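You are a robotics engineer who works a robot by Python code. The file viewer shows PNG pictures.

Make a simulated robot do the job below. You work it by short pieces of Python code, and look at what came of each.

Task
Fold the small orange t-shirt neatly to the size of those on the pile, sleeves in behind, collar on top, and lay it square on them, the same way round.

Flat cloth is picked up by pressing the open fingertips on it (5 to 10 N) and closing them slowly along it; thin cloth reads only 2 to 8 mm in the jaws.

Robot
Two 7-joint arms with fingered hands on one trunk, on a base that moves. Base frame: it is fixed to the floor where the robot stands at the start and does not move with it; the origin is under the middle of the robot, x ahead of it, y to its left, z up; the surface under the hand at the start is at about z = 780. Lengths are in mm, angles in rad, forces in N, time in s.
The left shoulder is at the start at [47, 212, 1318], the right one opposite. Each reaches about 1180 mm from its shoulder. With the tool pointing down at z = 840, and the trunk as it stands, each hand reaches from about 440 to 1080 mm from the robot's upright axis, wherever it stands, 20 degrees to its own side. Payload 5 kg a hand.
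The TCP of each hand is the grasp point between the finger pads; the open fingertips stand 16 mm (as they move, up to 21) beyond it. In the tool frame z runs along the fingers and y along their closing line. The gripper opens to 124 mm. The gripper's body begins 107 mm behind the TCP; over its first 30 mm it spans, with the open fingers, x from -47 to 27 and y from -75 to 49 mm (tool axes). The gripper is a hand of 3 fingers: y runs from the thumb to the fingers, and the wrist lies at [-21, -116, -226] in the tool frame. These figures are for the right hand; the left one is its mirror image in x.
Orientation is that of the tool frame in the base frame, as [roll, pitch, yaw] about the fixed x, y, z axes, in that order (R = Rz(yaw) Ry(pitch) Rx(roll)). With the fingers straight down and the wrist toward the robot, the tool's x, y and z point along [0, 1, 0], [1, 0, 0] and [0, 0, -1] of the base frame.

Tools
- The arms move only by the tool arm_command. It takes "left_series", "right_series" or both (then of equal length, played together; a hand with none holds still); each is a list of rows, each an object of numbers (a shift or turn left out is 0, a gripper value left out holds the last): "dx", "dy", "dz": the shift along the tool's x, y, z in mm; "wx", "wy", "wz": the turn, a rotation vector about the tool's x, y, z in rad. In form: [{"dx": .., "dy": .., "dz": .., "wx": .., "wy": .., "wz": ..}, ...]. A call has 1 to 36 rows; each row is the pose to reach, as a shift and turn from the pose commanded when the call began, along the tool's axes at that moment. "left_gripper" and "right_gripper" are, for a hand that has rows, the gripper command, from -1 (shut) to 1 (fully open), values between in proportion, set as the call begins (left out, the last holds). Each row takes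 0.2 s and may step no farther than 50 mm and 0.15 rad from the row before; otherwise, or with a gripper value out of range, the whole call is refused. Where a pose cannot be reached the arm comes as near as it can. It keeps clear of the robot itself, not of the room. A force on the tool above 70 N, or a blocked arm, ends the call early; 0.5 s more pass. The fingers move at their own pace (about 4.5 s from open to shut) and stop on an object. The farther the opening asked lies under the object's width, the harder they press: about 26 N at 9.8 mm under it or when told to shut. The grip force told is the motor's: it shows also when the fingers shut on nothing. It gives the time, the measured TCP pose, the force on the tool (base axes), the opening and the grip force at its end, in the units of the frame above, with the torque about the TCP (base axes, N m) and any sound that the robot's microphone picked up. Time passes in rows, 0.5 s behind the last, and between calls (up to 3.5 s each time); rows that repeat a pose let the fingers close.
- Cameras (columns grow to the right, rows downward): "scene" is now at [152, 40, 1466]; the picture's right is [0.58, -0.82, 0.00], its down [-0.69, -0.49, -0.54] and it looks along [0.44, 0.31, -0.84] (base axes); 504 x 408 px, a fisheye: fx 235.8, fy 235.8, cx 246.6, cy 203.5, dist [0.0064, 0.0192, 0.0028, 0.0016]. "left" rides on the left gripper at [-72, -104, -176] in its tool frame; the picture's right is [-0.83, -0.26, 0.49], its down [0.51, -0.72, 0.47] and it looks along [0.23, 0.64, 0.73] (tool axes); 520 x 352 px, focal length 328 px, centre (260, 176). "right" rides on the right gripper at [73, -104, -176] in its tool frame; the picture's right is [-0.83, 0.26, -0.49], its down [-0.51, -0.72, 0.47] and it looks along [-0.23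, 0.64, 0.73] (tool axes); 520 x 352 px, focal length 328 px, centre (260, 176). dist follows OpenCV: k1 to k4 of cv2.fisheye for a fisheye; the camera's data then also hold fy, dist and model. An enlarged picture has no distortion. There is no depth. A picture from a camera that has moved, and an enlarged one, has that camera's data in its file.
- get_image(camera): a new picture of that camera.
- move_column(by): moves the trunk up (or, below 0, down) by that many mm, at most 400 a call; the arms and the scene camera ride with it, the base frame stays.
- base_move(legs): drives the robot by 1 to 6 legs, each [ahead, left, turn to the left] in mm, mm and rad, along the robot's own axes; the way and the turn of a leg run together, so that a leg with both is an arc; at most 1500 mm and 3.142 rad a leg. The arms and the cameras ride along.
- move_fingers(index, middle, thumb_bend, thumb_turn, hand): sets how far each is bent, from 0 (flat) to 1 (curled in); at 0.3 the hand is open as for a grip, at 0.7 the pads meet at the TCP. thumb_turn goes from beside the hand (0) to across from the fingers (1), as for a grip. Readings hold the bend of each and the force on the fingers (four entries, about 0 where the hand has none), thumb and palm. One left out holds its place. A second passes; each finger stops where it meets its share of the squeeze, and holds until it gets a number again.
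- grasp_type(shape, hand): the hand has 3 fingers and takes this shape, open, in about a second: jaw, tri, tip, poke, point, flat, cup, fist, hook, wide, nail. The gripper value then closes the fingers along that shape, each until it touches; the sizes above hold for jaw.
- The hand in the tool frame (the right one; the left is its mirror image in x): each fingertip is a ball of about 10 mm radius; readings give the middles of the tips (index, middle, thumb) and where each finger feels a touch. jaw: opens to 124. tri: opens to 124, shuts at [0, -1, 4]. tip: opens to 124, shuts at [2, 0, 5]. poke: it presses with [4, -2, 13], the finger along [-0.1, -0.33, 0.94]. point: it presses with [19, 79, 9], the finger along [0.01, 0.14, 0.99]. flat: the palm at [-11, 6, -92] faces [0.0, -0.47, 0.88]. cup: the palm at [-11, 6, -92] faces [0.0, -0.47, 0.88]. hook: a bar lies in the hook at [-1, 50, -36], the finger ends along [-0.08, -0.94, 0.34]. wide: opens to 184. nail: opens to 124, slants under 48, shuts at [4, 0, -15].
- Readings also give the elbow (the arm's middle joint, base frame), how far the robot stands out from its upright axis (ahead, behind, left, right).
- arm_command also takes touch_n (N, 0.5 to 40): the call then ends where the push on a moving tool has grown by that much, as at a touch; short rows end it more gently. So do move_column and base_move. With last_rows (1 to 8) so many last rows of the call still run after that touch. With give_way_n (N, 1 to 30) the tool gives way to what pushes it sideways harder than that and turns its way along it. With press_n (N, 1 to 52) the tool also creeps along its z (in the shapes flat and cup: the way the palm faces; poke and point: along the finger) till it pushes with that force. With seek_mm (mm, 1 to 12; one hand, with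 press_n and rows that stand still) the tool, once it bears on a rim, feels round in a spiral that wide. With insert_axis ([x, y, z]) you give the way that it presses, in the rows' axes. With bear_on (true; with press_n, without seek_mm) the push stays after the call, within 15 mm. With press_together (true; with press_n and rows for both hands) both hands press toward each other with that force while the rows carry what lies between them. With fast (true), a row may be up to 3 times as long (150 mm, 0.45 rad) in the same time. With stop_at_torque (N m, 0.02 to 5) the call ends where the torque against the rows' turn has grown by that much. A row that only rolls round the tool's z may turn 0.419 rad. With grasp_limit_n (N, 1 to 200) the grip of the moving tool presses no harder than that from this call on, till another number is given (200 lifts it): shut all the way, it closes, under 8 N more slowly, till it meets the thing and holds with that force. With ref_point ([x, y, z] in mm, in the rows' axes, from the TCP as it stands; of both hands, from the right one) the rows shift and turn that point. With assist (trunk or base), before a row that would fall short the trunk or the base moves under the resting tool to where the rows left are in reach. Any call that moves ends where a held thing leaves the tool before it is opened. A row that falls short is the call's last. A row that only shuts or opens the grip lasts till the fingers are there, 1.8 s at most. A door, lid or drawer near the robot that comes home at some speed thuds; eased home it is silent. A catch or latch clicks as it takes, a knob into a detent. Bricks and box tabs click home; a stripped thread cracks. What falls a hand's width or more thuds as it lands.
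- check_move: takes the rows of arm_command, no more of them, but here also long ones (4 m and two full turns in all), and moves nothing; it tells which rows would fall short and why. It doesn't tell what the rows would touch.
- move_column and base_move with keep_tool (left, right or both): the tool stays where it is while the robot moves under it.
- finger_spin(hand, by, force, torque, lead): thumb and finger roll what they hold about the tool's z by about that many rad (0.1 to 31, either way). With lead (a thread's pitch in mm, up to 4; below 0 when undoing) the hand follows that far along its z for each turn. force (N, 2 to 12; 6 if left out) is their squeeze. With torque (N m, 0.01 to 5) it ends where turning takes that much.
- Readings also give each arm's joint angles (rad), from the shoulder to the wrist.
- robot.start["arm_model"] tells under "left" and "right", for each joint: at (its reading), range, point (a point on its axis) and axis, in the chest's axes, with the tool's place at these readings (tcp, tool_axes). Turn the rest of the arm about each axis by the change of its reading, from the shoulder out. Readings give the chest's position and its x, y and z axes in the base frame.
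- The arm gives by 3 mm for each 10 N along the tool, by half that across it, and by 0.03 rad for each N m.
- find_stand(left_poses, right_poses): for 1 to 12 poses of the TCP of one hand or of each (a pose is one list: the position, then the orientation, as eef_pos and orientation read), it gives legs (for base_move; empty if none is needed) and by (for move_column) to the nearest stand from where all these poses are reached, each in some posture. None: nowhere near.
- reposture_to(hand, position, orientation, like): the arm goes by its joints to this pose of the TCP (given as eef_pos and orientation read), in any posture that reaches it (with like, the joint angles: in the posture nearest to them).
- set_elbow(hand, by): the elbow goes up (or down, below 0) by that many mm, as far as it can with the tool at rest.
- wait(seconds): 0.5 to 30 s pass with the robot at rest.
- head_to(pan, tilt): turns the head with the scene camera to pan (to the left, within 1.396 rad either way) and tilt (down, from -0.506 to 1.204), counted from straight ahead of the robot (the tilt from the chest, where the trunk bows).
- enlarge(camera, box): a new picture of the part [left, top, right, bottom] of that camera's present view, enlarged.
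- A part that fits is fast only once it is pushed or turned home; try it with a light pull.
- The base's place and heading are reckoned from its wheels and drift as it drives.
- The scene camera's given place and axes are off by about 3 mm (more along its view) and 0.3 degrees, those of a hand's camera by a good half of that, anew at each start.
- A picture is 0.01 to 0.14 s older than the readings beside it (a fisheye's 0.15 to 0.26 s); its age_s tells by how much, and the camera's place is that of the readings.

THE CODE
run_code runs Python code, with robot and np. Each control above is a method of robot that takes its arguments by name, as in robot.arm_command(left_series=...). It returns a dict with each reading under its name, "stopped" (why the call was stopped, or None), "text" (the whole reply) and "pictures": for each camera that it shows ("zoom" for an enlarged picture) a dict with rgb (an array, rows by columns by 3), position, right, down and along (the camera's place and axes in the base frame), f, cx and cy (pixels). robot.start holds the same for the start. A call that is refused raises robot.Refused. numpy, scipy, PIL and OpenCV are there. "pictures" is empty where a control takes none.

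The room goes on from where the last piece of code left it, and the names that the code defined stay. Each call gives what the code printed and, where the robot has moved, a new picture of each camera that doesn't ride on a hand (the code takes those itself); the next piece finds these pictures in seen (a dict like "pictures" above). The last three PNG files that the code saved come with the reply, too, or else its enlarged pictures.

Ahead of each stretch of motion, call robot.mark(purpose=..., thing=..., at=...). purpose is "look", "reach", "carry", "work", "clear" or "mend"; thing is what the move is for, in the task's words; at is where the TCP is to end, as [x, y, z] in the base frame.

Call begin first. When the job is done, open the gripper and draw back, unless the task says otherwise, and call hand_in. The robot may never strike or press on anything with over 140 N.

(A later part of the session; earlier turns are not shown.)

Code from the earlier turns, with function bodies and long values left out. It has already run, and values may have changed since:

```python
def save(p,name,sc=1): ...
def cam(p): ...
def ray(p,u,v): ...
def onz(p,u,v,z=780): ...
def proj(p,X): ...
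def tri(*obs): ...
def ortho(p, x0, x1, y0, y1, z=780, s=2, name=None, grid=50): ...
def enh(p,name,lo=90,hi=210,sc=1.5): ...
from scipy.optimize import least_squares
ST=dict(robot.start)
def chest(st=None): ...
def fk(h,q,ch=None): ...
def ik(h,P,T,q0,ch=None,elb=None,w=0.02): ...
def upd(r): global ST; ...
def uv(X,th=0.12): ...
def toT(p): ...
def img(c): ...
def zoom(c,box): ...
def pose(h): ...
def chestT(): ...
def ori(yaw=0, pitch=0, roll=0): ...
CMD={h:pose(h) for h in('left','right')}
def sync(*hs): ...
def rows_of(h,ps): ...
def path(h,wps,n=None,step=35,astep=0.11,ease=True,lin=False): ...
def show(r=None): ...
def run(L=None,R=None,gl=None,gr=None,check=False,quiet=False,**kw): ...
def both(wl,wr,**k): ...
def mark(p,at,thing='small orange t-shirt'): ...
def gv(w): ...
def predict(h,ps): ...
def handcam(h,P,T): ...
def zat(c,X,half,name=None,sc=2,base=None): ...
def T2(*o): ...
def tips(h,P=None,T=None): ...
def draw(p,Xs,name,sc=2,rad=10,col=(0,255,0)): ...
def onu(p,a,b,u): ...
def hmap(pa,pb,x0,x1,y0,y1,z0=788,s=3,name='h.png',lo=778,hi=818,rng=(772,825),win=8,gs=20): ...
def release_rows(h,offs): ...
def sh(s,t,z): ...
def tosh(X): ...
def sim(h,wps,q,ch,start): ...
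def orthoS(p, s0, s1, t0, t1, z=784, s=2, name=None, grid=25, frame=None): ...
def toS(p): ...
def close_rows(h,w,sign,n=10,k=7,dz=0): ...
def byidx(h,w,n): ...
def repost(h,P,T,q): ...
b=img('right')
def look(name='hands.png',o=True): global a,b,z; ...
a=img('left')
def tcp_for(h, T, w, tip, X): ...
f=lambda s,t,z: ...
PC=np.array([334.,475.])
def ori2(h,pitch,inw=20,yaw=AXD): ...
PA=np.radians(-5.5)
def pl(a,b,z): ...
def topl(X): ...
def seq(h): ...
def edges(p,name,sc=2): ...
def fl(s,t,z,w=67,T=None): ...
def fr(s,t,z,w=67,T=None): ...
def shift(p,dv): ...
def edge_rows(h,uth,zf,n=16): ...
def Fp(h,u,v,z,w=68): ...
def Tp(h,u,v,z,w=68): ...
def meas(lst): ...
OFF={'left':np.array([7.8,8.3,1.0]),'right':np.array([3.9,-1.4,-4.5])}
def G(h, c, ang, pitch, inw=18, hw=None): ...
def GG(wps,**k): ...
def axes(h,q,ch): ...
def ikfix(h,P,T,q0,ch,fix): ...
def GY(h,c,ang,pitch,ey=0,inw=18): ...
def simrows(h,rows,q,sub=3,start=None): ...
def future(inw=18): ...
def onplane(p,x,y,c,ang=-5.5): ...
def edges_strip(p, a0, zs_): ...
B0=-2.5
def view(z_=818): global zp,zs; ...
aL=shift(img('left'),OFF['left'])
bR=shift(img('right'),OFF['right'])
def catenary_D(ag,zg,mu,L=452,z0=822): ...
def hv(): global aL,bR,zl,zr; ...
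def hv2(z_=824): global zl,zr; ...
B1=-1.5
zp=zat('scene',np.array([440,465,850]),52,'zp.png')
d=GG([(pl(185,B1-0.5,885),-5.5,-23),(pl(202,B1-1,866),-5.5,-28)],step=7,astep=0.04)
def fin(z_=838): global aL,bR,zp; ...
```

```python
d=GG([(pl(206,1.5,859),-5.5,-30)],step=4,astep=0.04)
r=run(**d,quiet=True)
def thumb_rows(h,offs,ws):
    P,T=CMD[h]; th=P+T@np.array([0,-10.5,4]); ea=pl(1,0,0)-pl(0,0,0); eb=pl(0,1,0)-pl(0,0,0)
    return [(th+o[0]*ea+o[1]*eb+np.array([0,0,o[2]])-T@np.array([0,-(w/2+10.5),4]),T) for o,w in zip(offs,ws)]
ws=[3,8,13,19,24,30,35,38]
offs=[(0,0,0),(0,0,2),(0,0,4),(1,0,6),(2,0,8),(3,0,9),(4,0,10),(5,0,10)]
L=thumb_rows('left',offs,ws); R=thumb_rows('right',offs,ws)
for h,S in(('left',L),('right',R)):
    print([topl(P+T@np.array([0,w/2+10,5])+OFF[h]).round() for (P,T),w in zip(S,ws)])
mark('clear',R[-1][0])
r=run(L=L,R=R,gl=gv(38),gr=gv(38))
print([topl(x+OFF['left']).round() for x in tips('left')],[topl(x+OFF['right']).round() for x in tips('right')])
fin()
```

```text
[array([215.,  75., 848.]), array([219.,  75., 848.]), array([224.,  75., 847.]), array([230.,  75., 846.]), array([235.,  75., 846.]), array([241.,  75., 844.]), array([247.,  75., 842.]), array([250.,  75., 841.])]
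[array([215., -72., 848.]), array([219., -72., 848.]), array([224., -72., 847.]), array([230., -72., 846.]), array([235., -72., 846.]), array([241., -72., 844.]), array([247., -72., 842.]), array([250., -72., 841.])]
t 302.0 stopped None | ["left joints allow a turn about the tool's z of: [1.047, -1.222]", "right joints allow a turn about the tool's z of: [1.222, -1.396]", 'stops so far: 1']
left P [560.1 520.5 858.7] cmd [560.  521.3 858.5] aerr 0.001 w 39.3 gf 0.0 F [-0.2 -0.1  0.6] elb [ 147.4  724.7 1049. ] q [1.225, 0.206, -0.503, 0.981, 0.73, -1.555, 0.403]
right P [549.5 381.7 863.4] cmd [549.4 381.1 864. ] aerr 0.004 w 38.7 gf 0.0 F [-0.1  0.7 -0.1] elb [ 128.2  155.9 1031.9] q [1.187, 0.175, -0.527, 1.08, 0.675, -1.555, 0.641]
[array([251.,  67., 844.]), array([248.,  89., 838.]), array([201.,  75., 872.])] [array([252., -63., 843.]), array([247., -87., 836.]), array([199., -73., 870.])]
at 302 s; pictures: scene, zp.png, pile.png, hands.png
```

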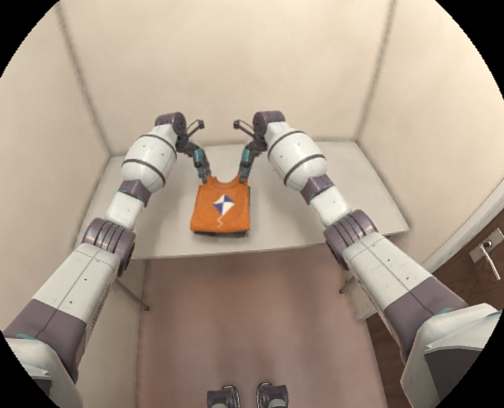

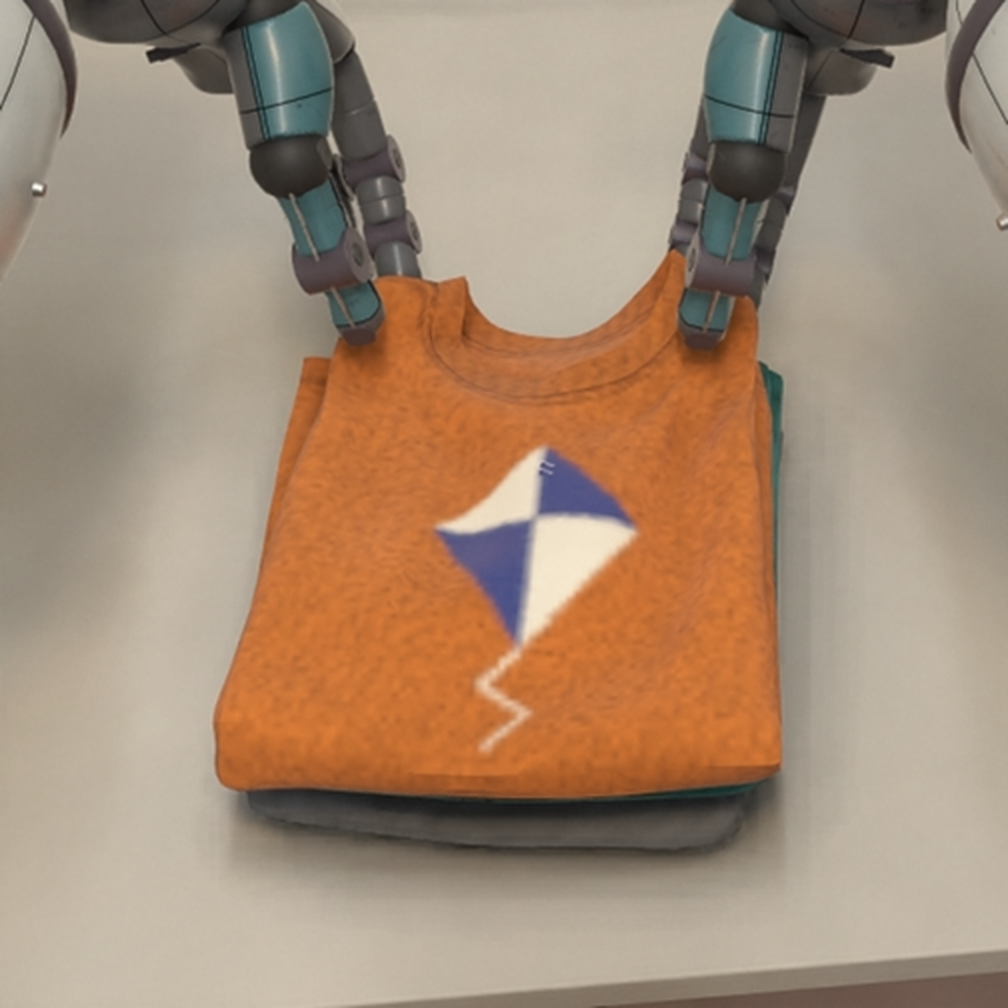

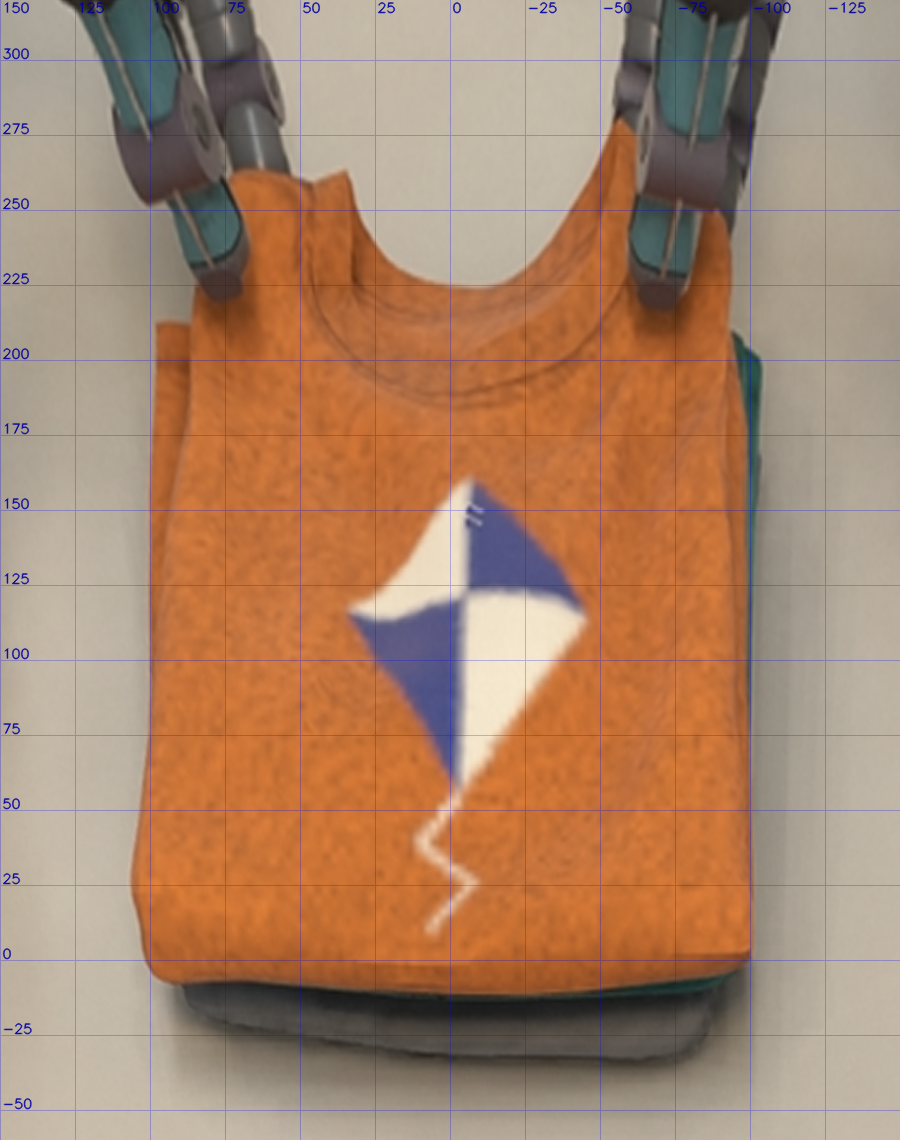

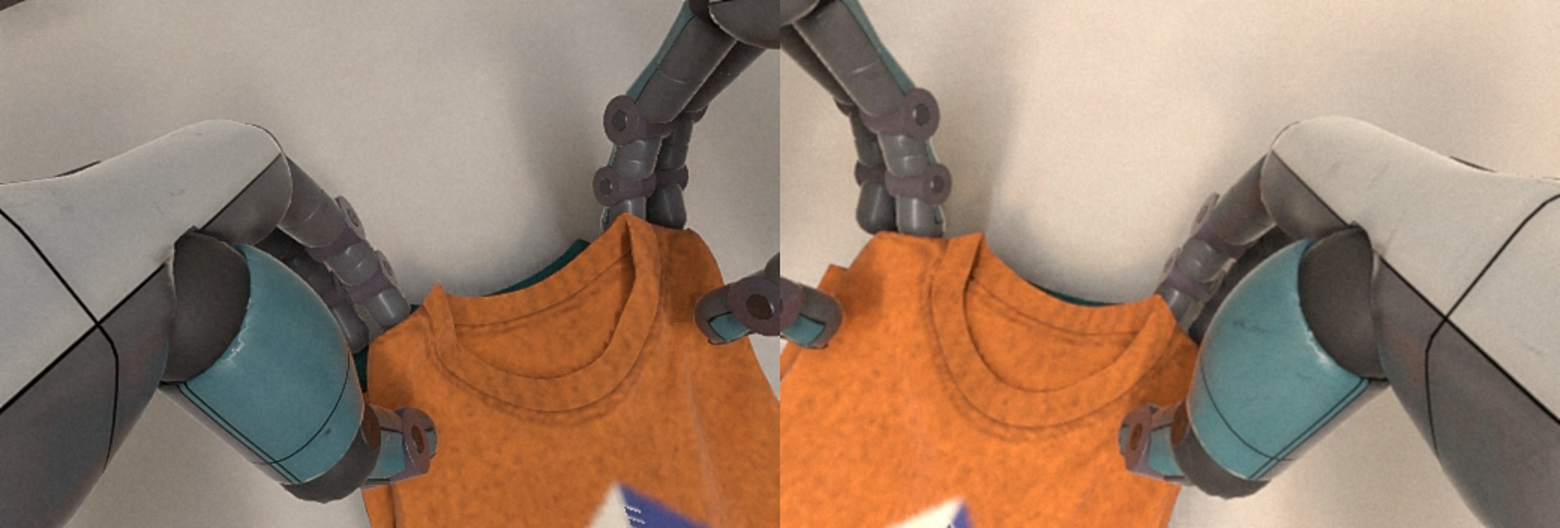

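```python
def tri3(lst):
    for nm,pa,pb,ps in lst:
        obs=([(aL,pa[0]/1.5,pa[1]/1.5)] if pa else [])+([(bR,(pb[0]-780)/1.5,pb[1]/1.5)] if pb else [])+([(zp,ps[0]/2,ps[1]/2)] if ps else [])
        X,e=tri(*obs); print(nm,topl(X).round(1),np.round(e,1))
tri3([('Ltip',(438,283),(981,233),(464,277)),('Rtip',(626,213),(1158,293),(672,251)),('kite top',(617,483),(961,500),(546,446))])
Hh=hmap(zp,aL,470,600,340,570,z0=845,s=3,name='h.png',gs=15,win=6,rng=(815,885),lo=820,hi=875)
```

```text
Ltip [257.9  36.5 838.6] [5.  2.9 3.6]
Rtip [258.3 -54.7 851.8] [4.9 2.4 4.1]
kite top [148.2  -5.6 847.3] [5.7 3.3 3.9]
(np.float32(0.5298125), np.float64(-6.0)) disp/mm 1.23
at 302 s; pictures: h.png
```

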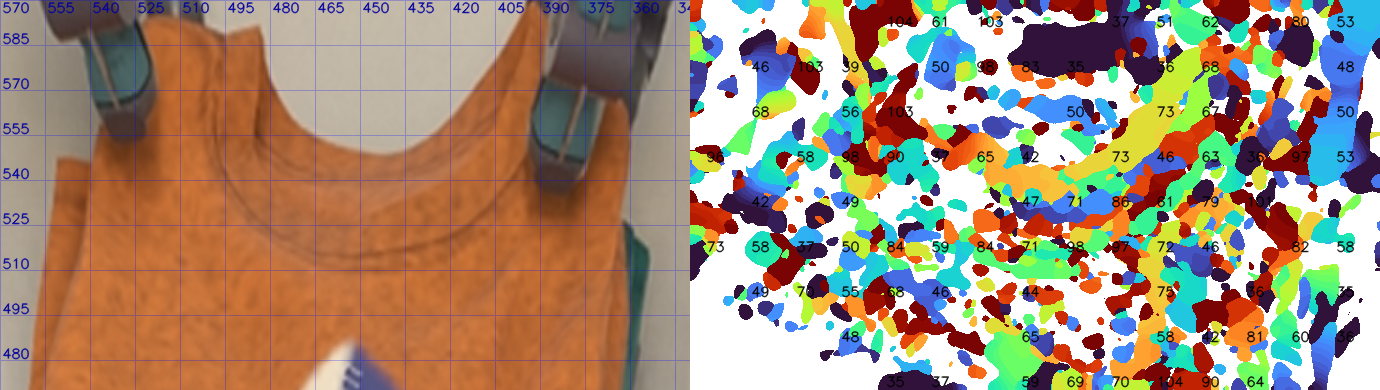

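```python
def TH_(h,a_,b_,z_,pitch,w=38,inw=18,yaw=-5.5):
    T=ori2(h,pitch,inw,yaw=yaw); s=1 if h=='left' else -1
    return (tcp_for(h,T,w,2,pl(a_,1.5+s*b_,z_)-OFF[h]),T)
W_=[(214,73,862,-28),(232,71,852,-24),(252,69,850,-20),(262,72,866,-16),(258,95,915,-8),(225,125,950,0)]
d=both([TH_('left',*w) for w in W_],[TH_('right',*w) for w in W_],step=13,astep=0.06); print(len(d['L']))
print([topl(tips('left',P,T)[1]+OFF['left']).round() for P,T in d['L'][:9]])
predict('left',d['L'])
mark('clear',d['R'][-1][0])
r=run(**d)
fin()
```

```text
17
[array([256.,  89., 834.]), array([265.,  88., 830.]), array([276.,  87., 825.]), array([287.,  86., 824.]), array([301.,  84., 825.]), array([311.,  85., 831.]), array([316.,  87., 845.]), array([317.,  90., 858.]), array([316.,  95., 872.])]
left 0 [567.3 520.1 854.1] [1.23, 0.2, -0.5, 0.96, 0.73, -1.53, 0.39] 0.0 elb [ 148.7  722.5 1050. ]
left 4 [608.7 511.6 842.7] [1.24, 0.18, -0.5, 0.89, 0.7, -1.35, 0.33] 0.0 elb [ 154.   711.  1054.9]
left 8 [622.6 521.3 885.4] [1.21, 0.23, -0.48, 1.05, 0.68, -1.31, 0.35] 0.0 elb [ 141.6  735.2 1043.5]
left 12 [616.9 545.9 927.7] [1.15, 0.3, -0.45, 1.24, 0.67, -1.3, 0.37] 0.0 elb [ 121.5  769.1 1028.9]
left 16 [591.3 569.5 952.8] [1.07, 0.37, -0.41, 1.42, 0.67, -1.28, 0.39] 0.0 elb [  90.5  803.4 1008.3]
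t 305.9 stopped None | ["left joints allow a turn about the tool's z of: [1.745, -1.571]", "right joints allow a turn about the tool's z of: [2.618, -2.269]", 'stops so far: 1']
left P [591.4 569.3 952.8] cmd [591.3 569.5 952.8] aerr 0.004 w 39.3 gf 0.0 F [0.  0.2 0.4] elb [  91.3  804.9 1009. ] q [1.077, 0.37, -0.421, 1.424, 0.672, -1.288, 0.398]
right P [571.  327.7 957.1] cmd [571.  327.7 957.1] aerr 0.0 w 38.7 gf 0.1 F [ 0.1  0.3 -0.2] elb [ 75.4  76.6 998.9] q [1.061, 0.344, -0.499, 1.529, 0.513, -1.33, 0.681]
at 306 s; pictures: scene, zp.png, pile.png, hands.png
```

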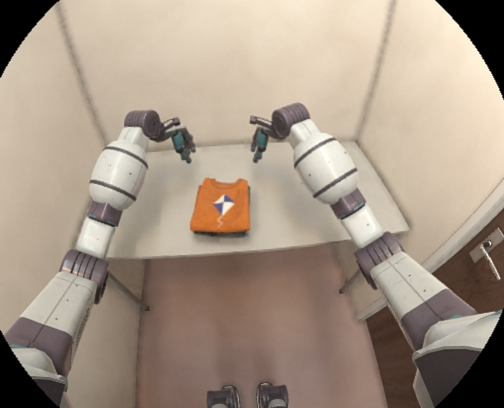

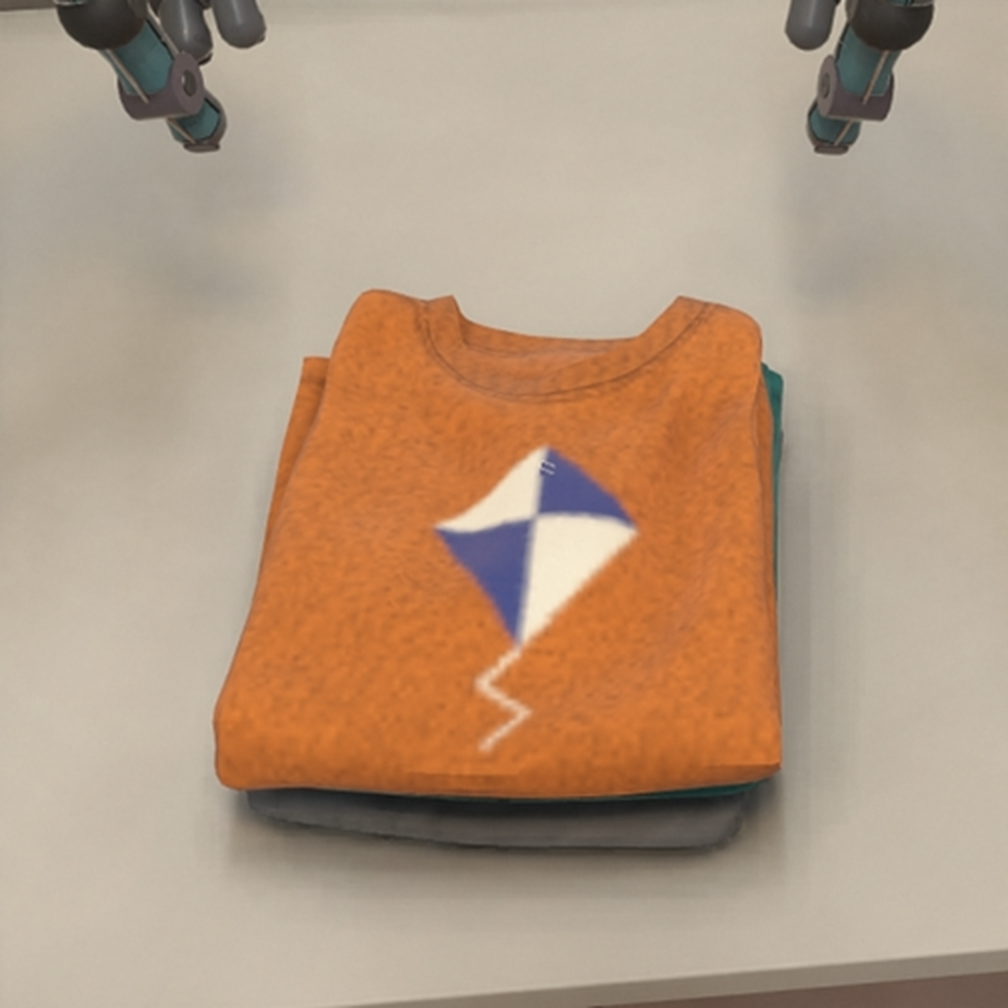

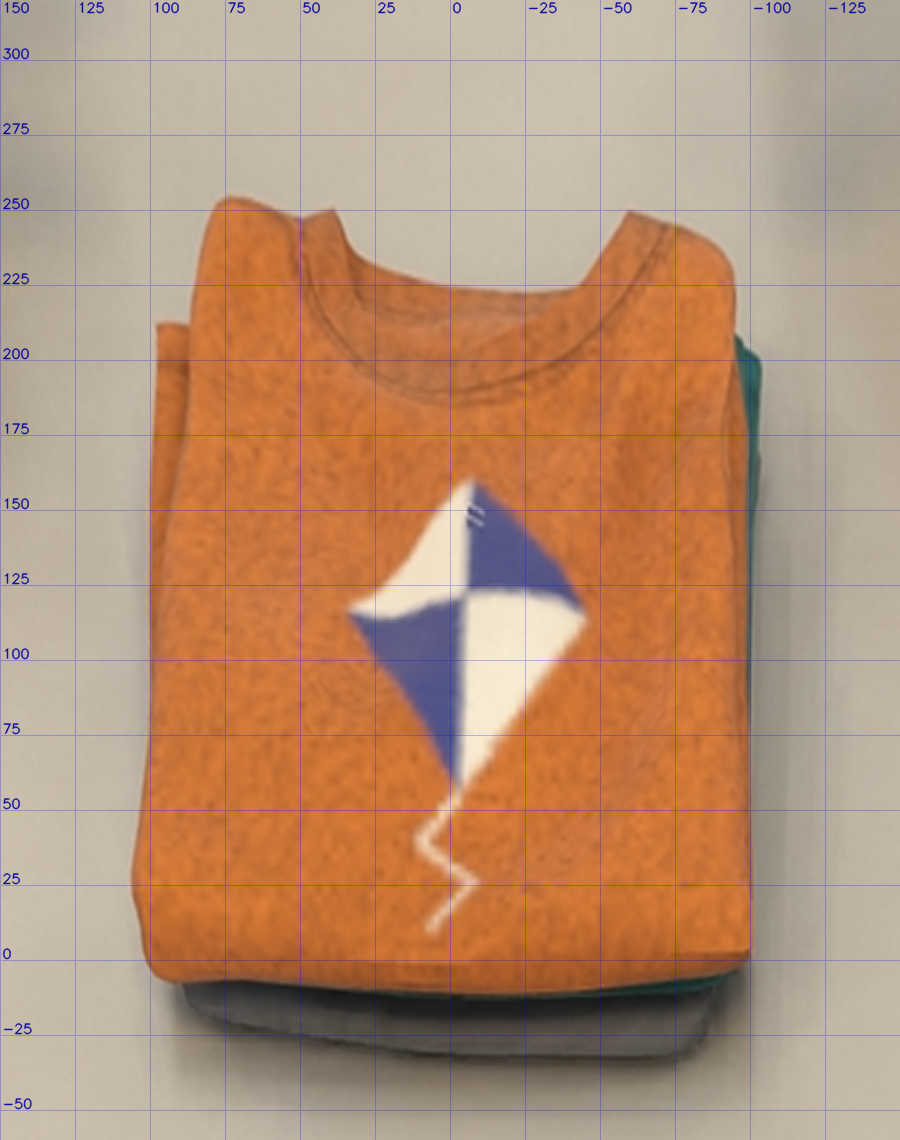

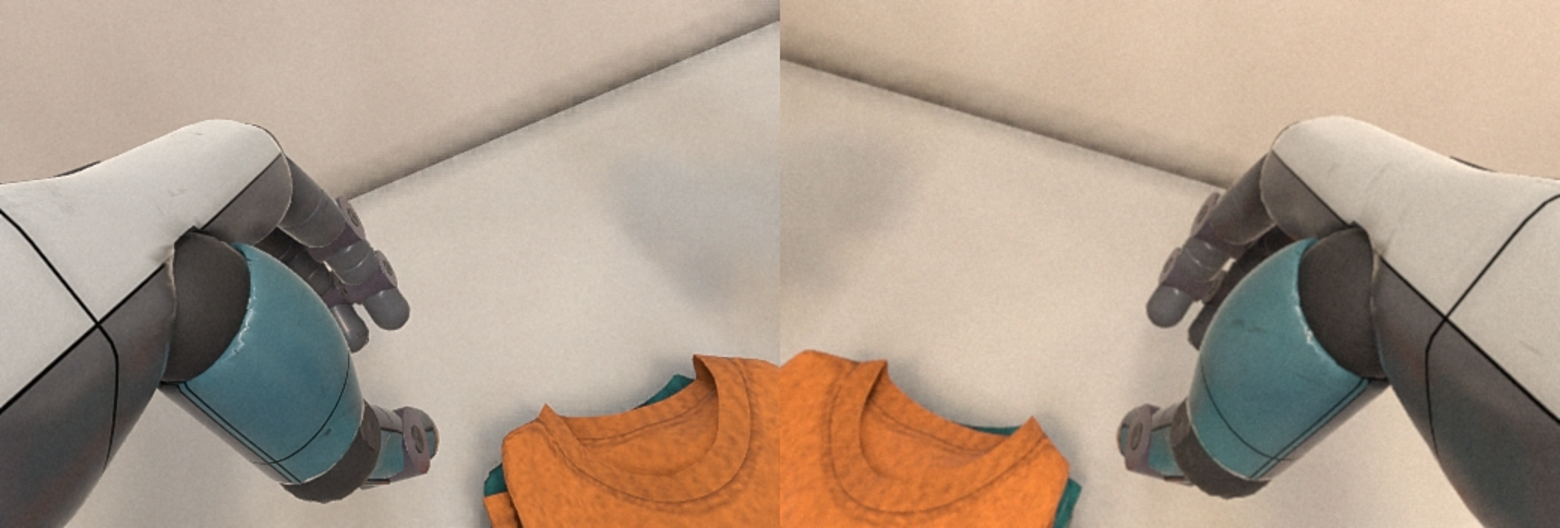

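```python
W_=[(120,145,975,4),(-30,150,965,10)]
d=both([TH_('left',*w) for w in W_],[TH_('right',*w) for w in W_],step=30,astep=0.08); print(len(d['L']))
predict('left',d['L']); predict('right',d['R'])
mark('clear',d['R'][-1][0])
r=run(**d,gl=0.6,gr=0.6)
fin()
zl=shift(zat('left',pl(110,0,840),130,'zl.png'),OFF['left']); zr=shift(zat('right',pl(110,0,840),130,'zr.png'),OFF['right'])
```

```text
10
left 0 [572.6 576.2 960.2] [1.04, 0.4, -0.41, 1.5, 0.68, -1.3, 0.41] 0.0 elb [  77.3  818.1 1000.9]
left 4 [468.9 603.  979.8] [0.83, 0.52, -0.32, 1.87, 0.68, -1.34, 0.51] 0.0 elb [ -4.9 876.8 966.8]
left 8 [359.7 617.7 975.3] [0.57, 0.62, -0.21, 2.17, 0.65, -1.3, 0.57] 0.0 elb [-108.6  920.6  943.8]
left 9 [338.7 618.9 972.8] [0.51, 0.63, -0.19, 2.22, 0.64, -1.28, 0.58] 0.0 elb [-130.6  926.8  941.1]
right 0 [551.5 324.8 964.9] [1.03, 0.37, -0.49, 1.61, 0.51, -1.35, 0.7] 0.0 elb [ 63.   66.2 992.3]
right 4 [444.5 318.2 985.3] [0.86, 0.47, -0.45, 1.97, 0.46, -1.43, 0.8] 0.0 elb [ -8.5  20.2 959.3]
right 8 [334.5 324.8 980.8] [0.65, 0.55, -0.44, 2.27, 0.35, -1.44, 0.89] 0.0 elb [-92.6 -10.  932.4]
right 9 [313.7 327.6 978.3] [0.61, 0.56, -0.44, 2.32, 0.32, -1.44, 0.91] 0.0 elb [-109.7  -13.8  928.2]
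t 309.0 stopped None | ["left joints allow a turn about the tool's z of: [3.84, -1.047]", "right joints allow a turn about the tool's z of: [1.222, -4.363]", 'stops so far: 1']
left P [337.4 617.8 973.9] cmd [337.4 617.8 973.9] aerr 0.0 w 99.1 gf 0.1 F [ 0.1 -0.   0.4] elb [-130.6  927.8  941.8] q [0.515, 0.635, -0.192, 2.227, 0.641, -1.279, 0.593]
right P [313.1 326.2 977.7] cmd [313.1 326.2 977.7] aerr 0.0 w 99.8 gf 0.0 F [0.  0.3 0.1] elb [-110.9  -18.3  931. ] q [0.607, 0.565, -0.445, 2.32, 0.323, -1.424, 0.908]
at 309 s; pictures: scene, hands.png, zl.png, zr.png
```

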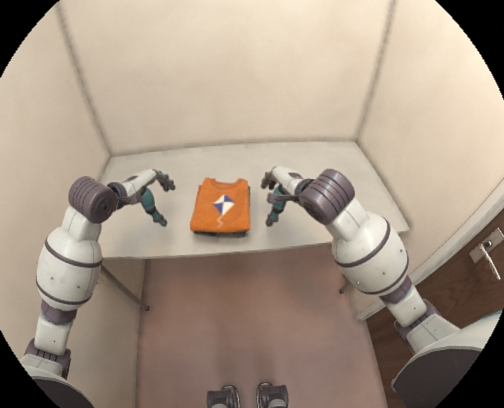

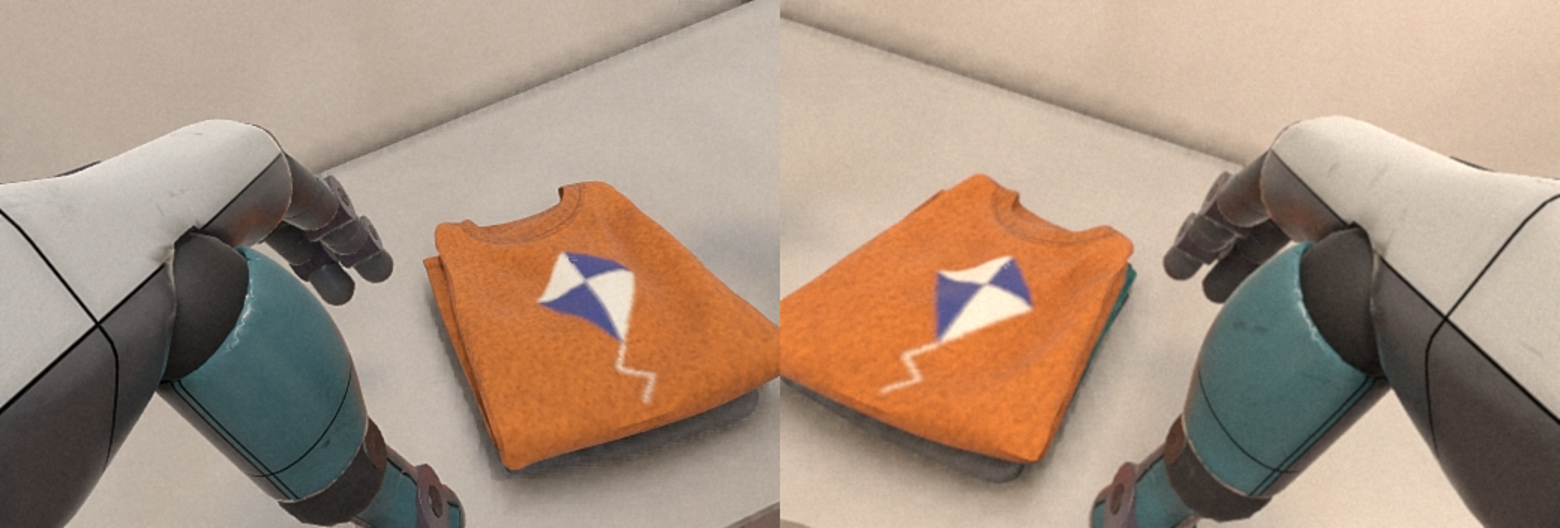

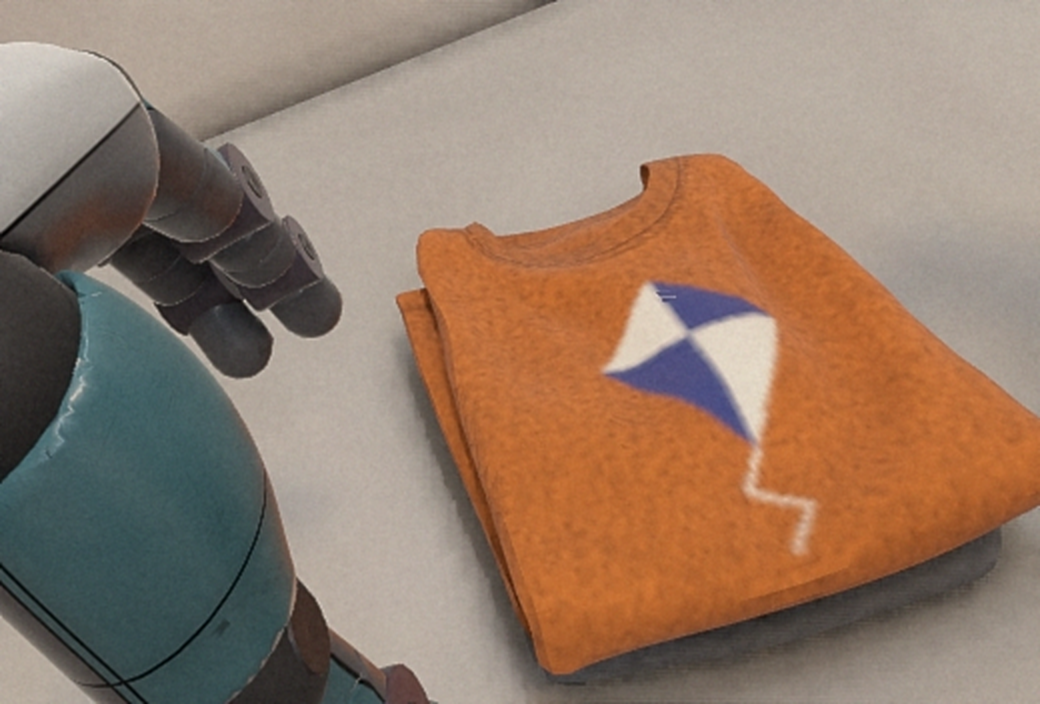

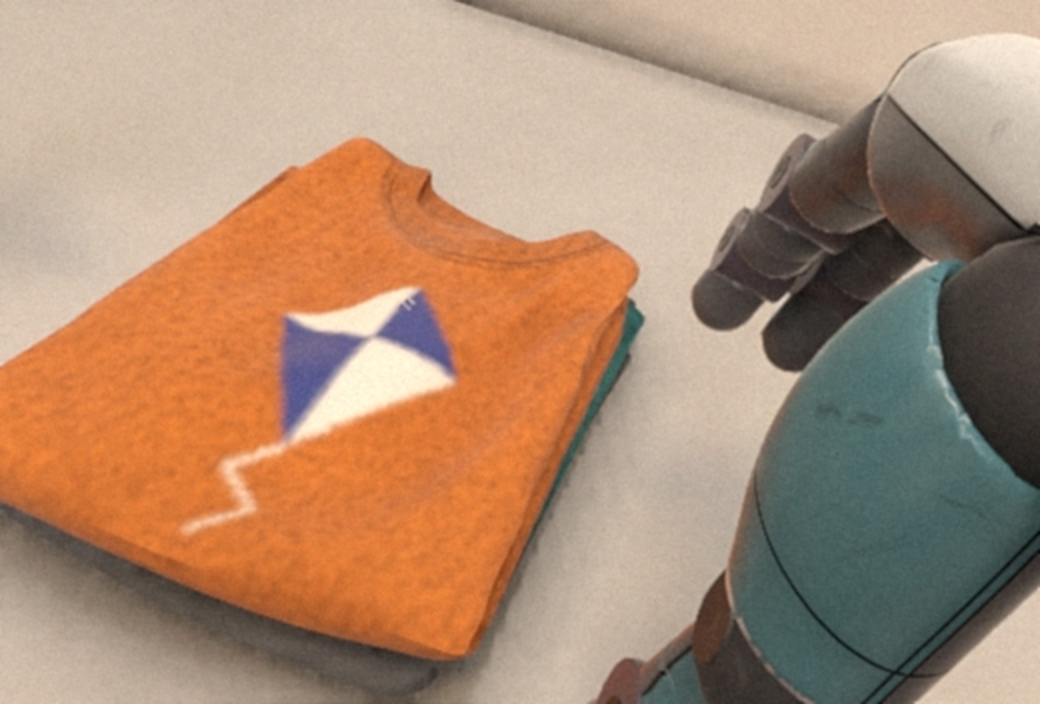

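```python
zp=zat('scene',np.array([450,465,850]),52)
feat={'kite top':((651,282),(418,287),(546,446)),'kite mid':((691,334),(372,337),(536,517)),'kite L':((604,374),(285,314),(434,528)),'kite R':((777,318),(455,381),(637,529)),'kite bot':((756,443),(287,441),(520,647)),'tail1':((749,491),(224,466),(481,684)),'tail2':((812,504),(252,510),(527,714)),'tail end':((799,552),(184,530),(483,750)),'Ltip':((474,222),(430,170),(454,295)),'Rtip':((642,166),(590,231),(681,296)),'hemL':((396,296),(293,166),(304,357))}
def solve(x):
    A=shift(zl,x[:3]); B=shift(zr,x[3:]); out=[]; Xs={}
    for k,(pa,pb,ps) in feat.items():
        X,e=tri((A,pa[0]/2,pa[1]/2),(B,pb[0]/2,pb[1]/2),(zp,ps[0]/2,ps[1]/2)); out+=e; Xs[k]=X
    return np.r_[out,x*0.25],Xs
s=least_squares(lambda x:solve(x)[0],np.zeros(6)+0.1); e,Xs=solve(s.x); print(s.x,np.abs(e[:-6]).mean())
for k,X in Xs.items(): print(k,topl(X).round(1))
A=shift(zl,s.x[:3]); B=shift(zr,s.x[3:])
Hh=hmap(A,B,310,600,345,600,z0=845,s=2,name='h.png',gs=20,win=9,rng=(815,885),lo=820,hi=875)
Hh2=hmap(zp,A,310,600,345,600,z0=845,s=2,name='h2.png',gs=20,win=9,rng=(815,885),lo=820,hi=875)
```

```text
[-1.6 -1.2 -0.   0.7 -2.8 -0.6] 0.38284562533829253
kite top [152.2  -8.8 845.6]
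kite mid [113.5  -7.2 846.5]
kite L [113.6  33.2 840.5]
kite R [112.3 -46.3 839.8]
kite bot [ 57.2  -3.4 837.5]
tail1 [ 39.4  10.2 836.7]
tail2 [ 28.2  -7.7 833.4]
tail end [ 12.6   7.5 833.1]
Ltip [268.2  40.9 822.1]
Rtip [262.2 -60.1 825.4]
hemL [227.1 101.1 824.1]
(np.float32(0.57025045), np.float64(1.0)) disp/mm 0.93
(np.float32(0.61991066), np.float64(0.0)) disp/mm 0.58
at 309 s; pictures: h.png, h2.png
```

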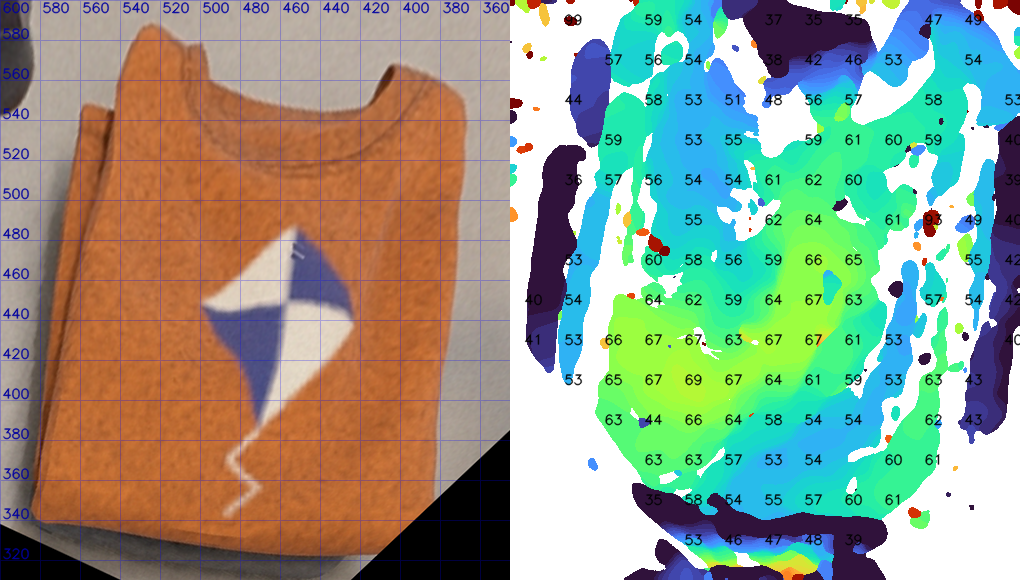

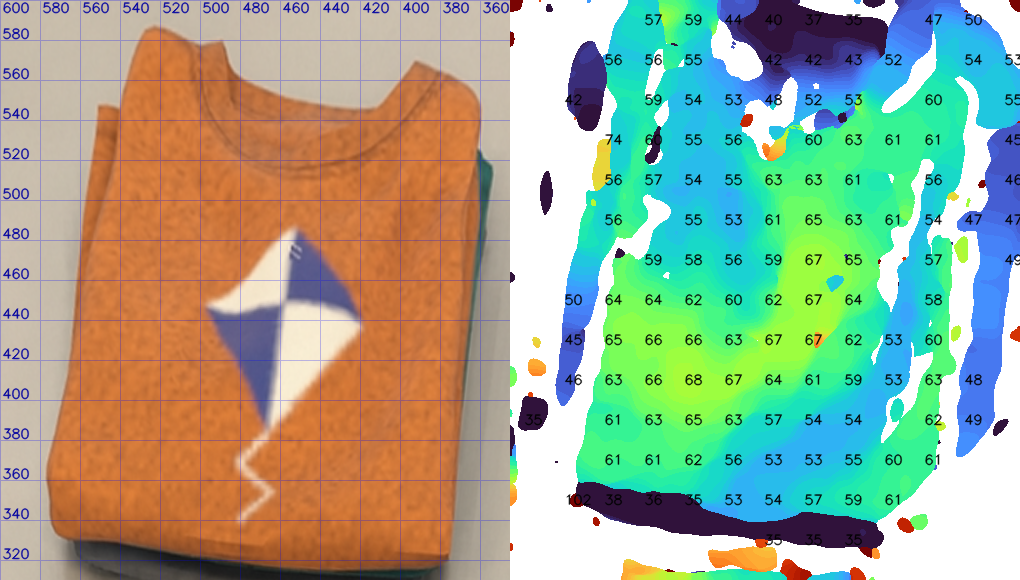

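```python
zp=zat('scene',np.array([455,465,825]),46,'zp.png')
orthoS(zp,-50,310,-150,150,z=815,s=3,name='pile.png',grid=25,frame=(PC,PA))
print([topl(x+OFF['left']).round() for x in tips('left')],[topl(x+OFF['right']).round() for x in tips('right')],ST['left_width'],ST['right_width'])
```

```text
[array([ 55., 141., 983.]), array([ 56., 166., 976.]), array([-62., 150., 961.])] [array([  56., -140.,  982.]), array([  57., -165.,  974.]), array([ -62., -150.,  958.])] 99.1 99.8
at 309 s; pictures: zp.png, pile.png
```

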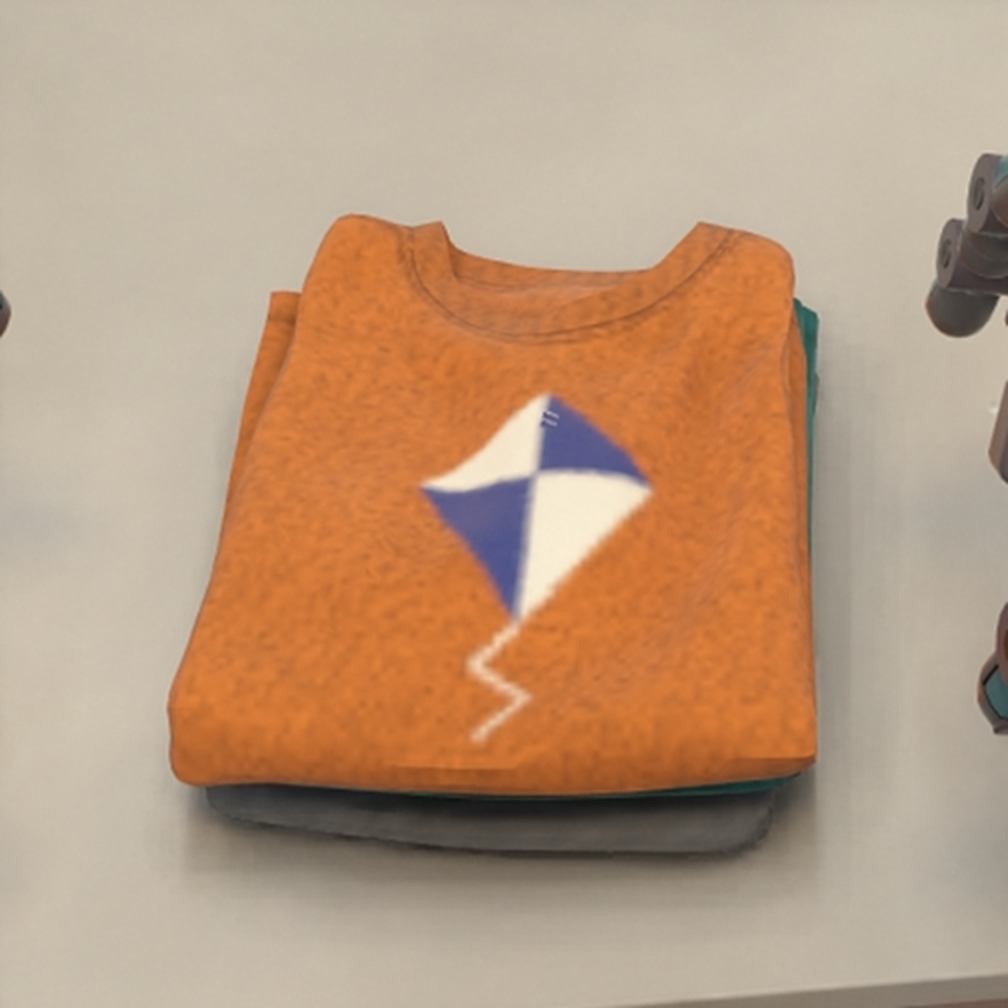

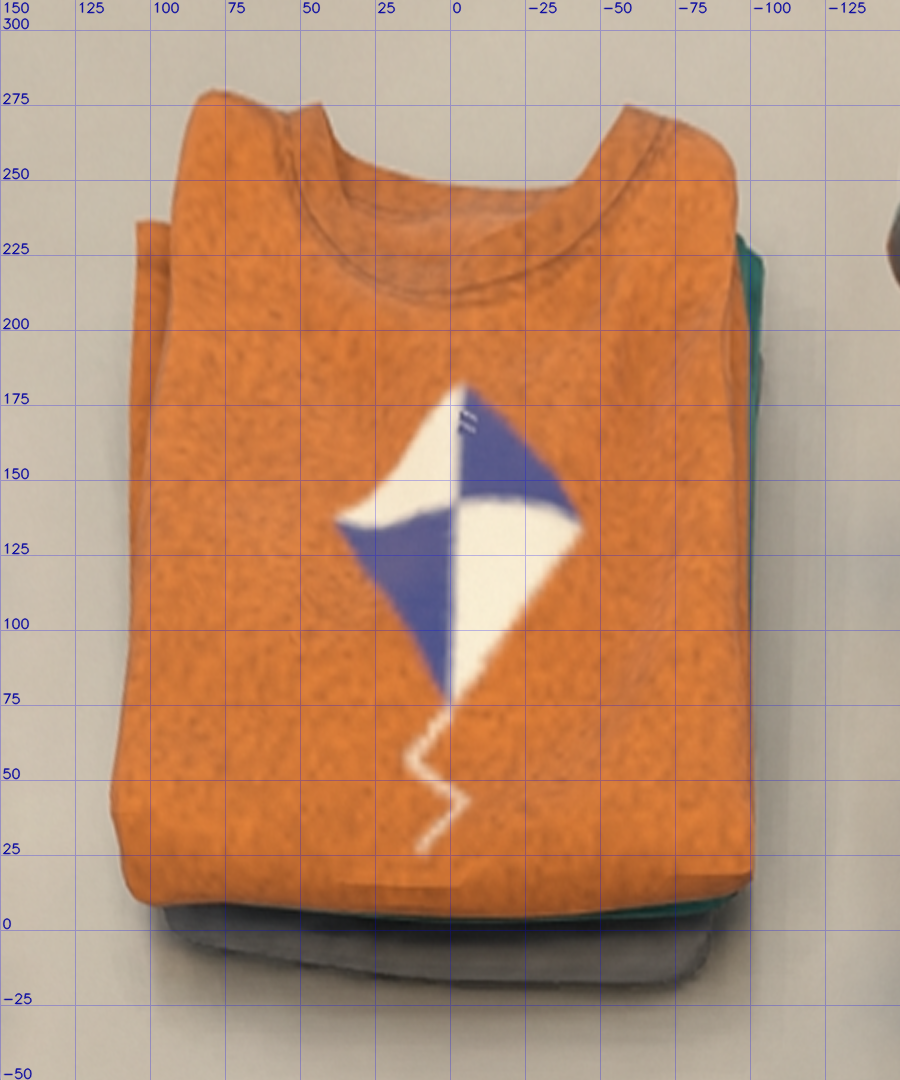

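Request:
hand_in()

```text
Handed in.
```

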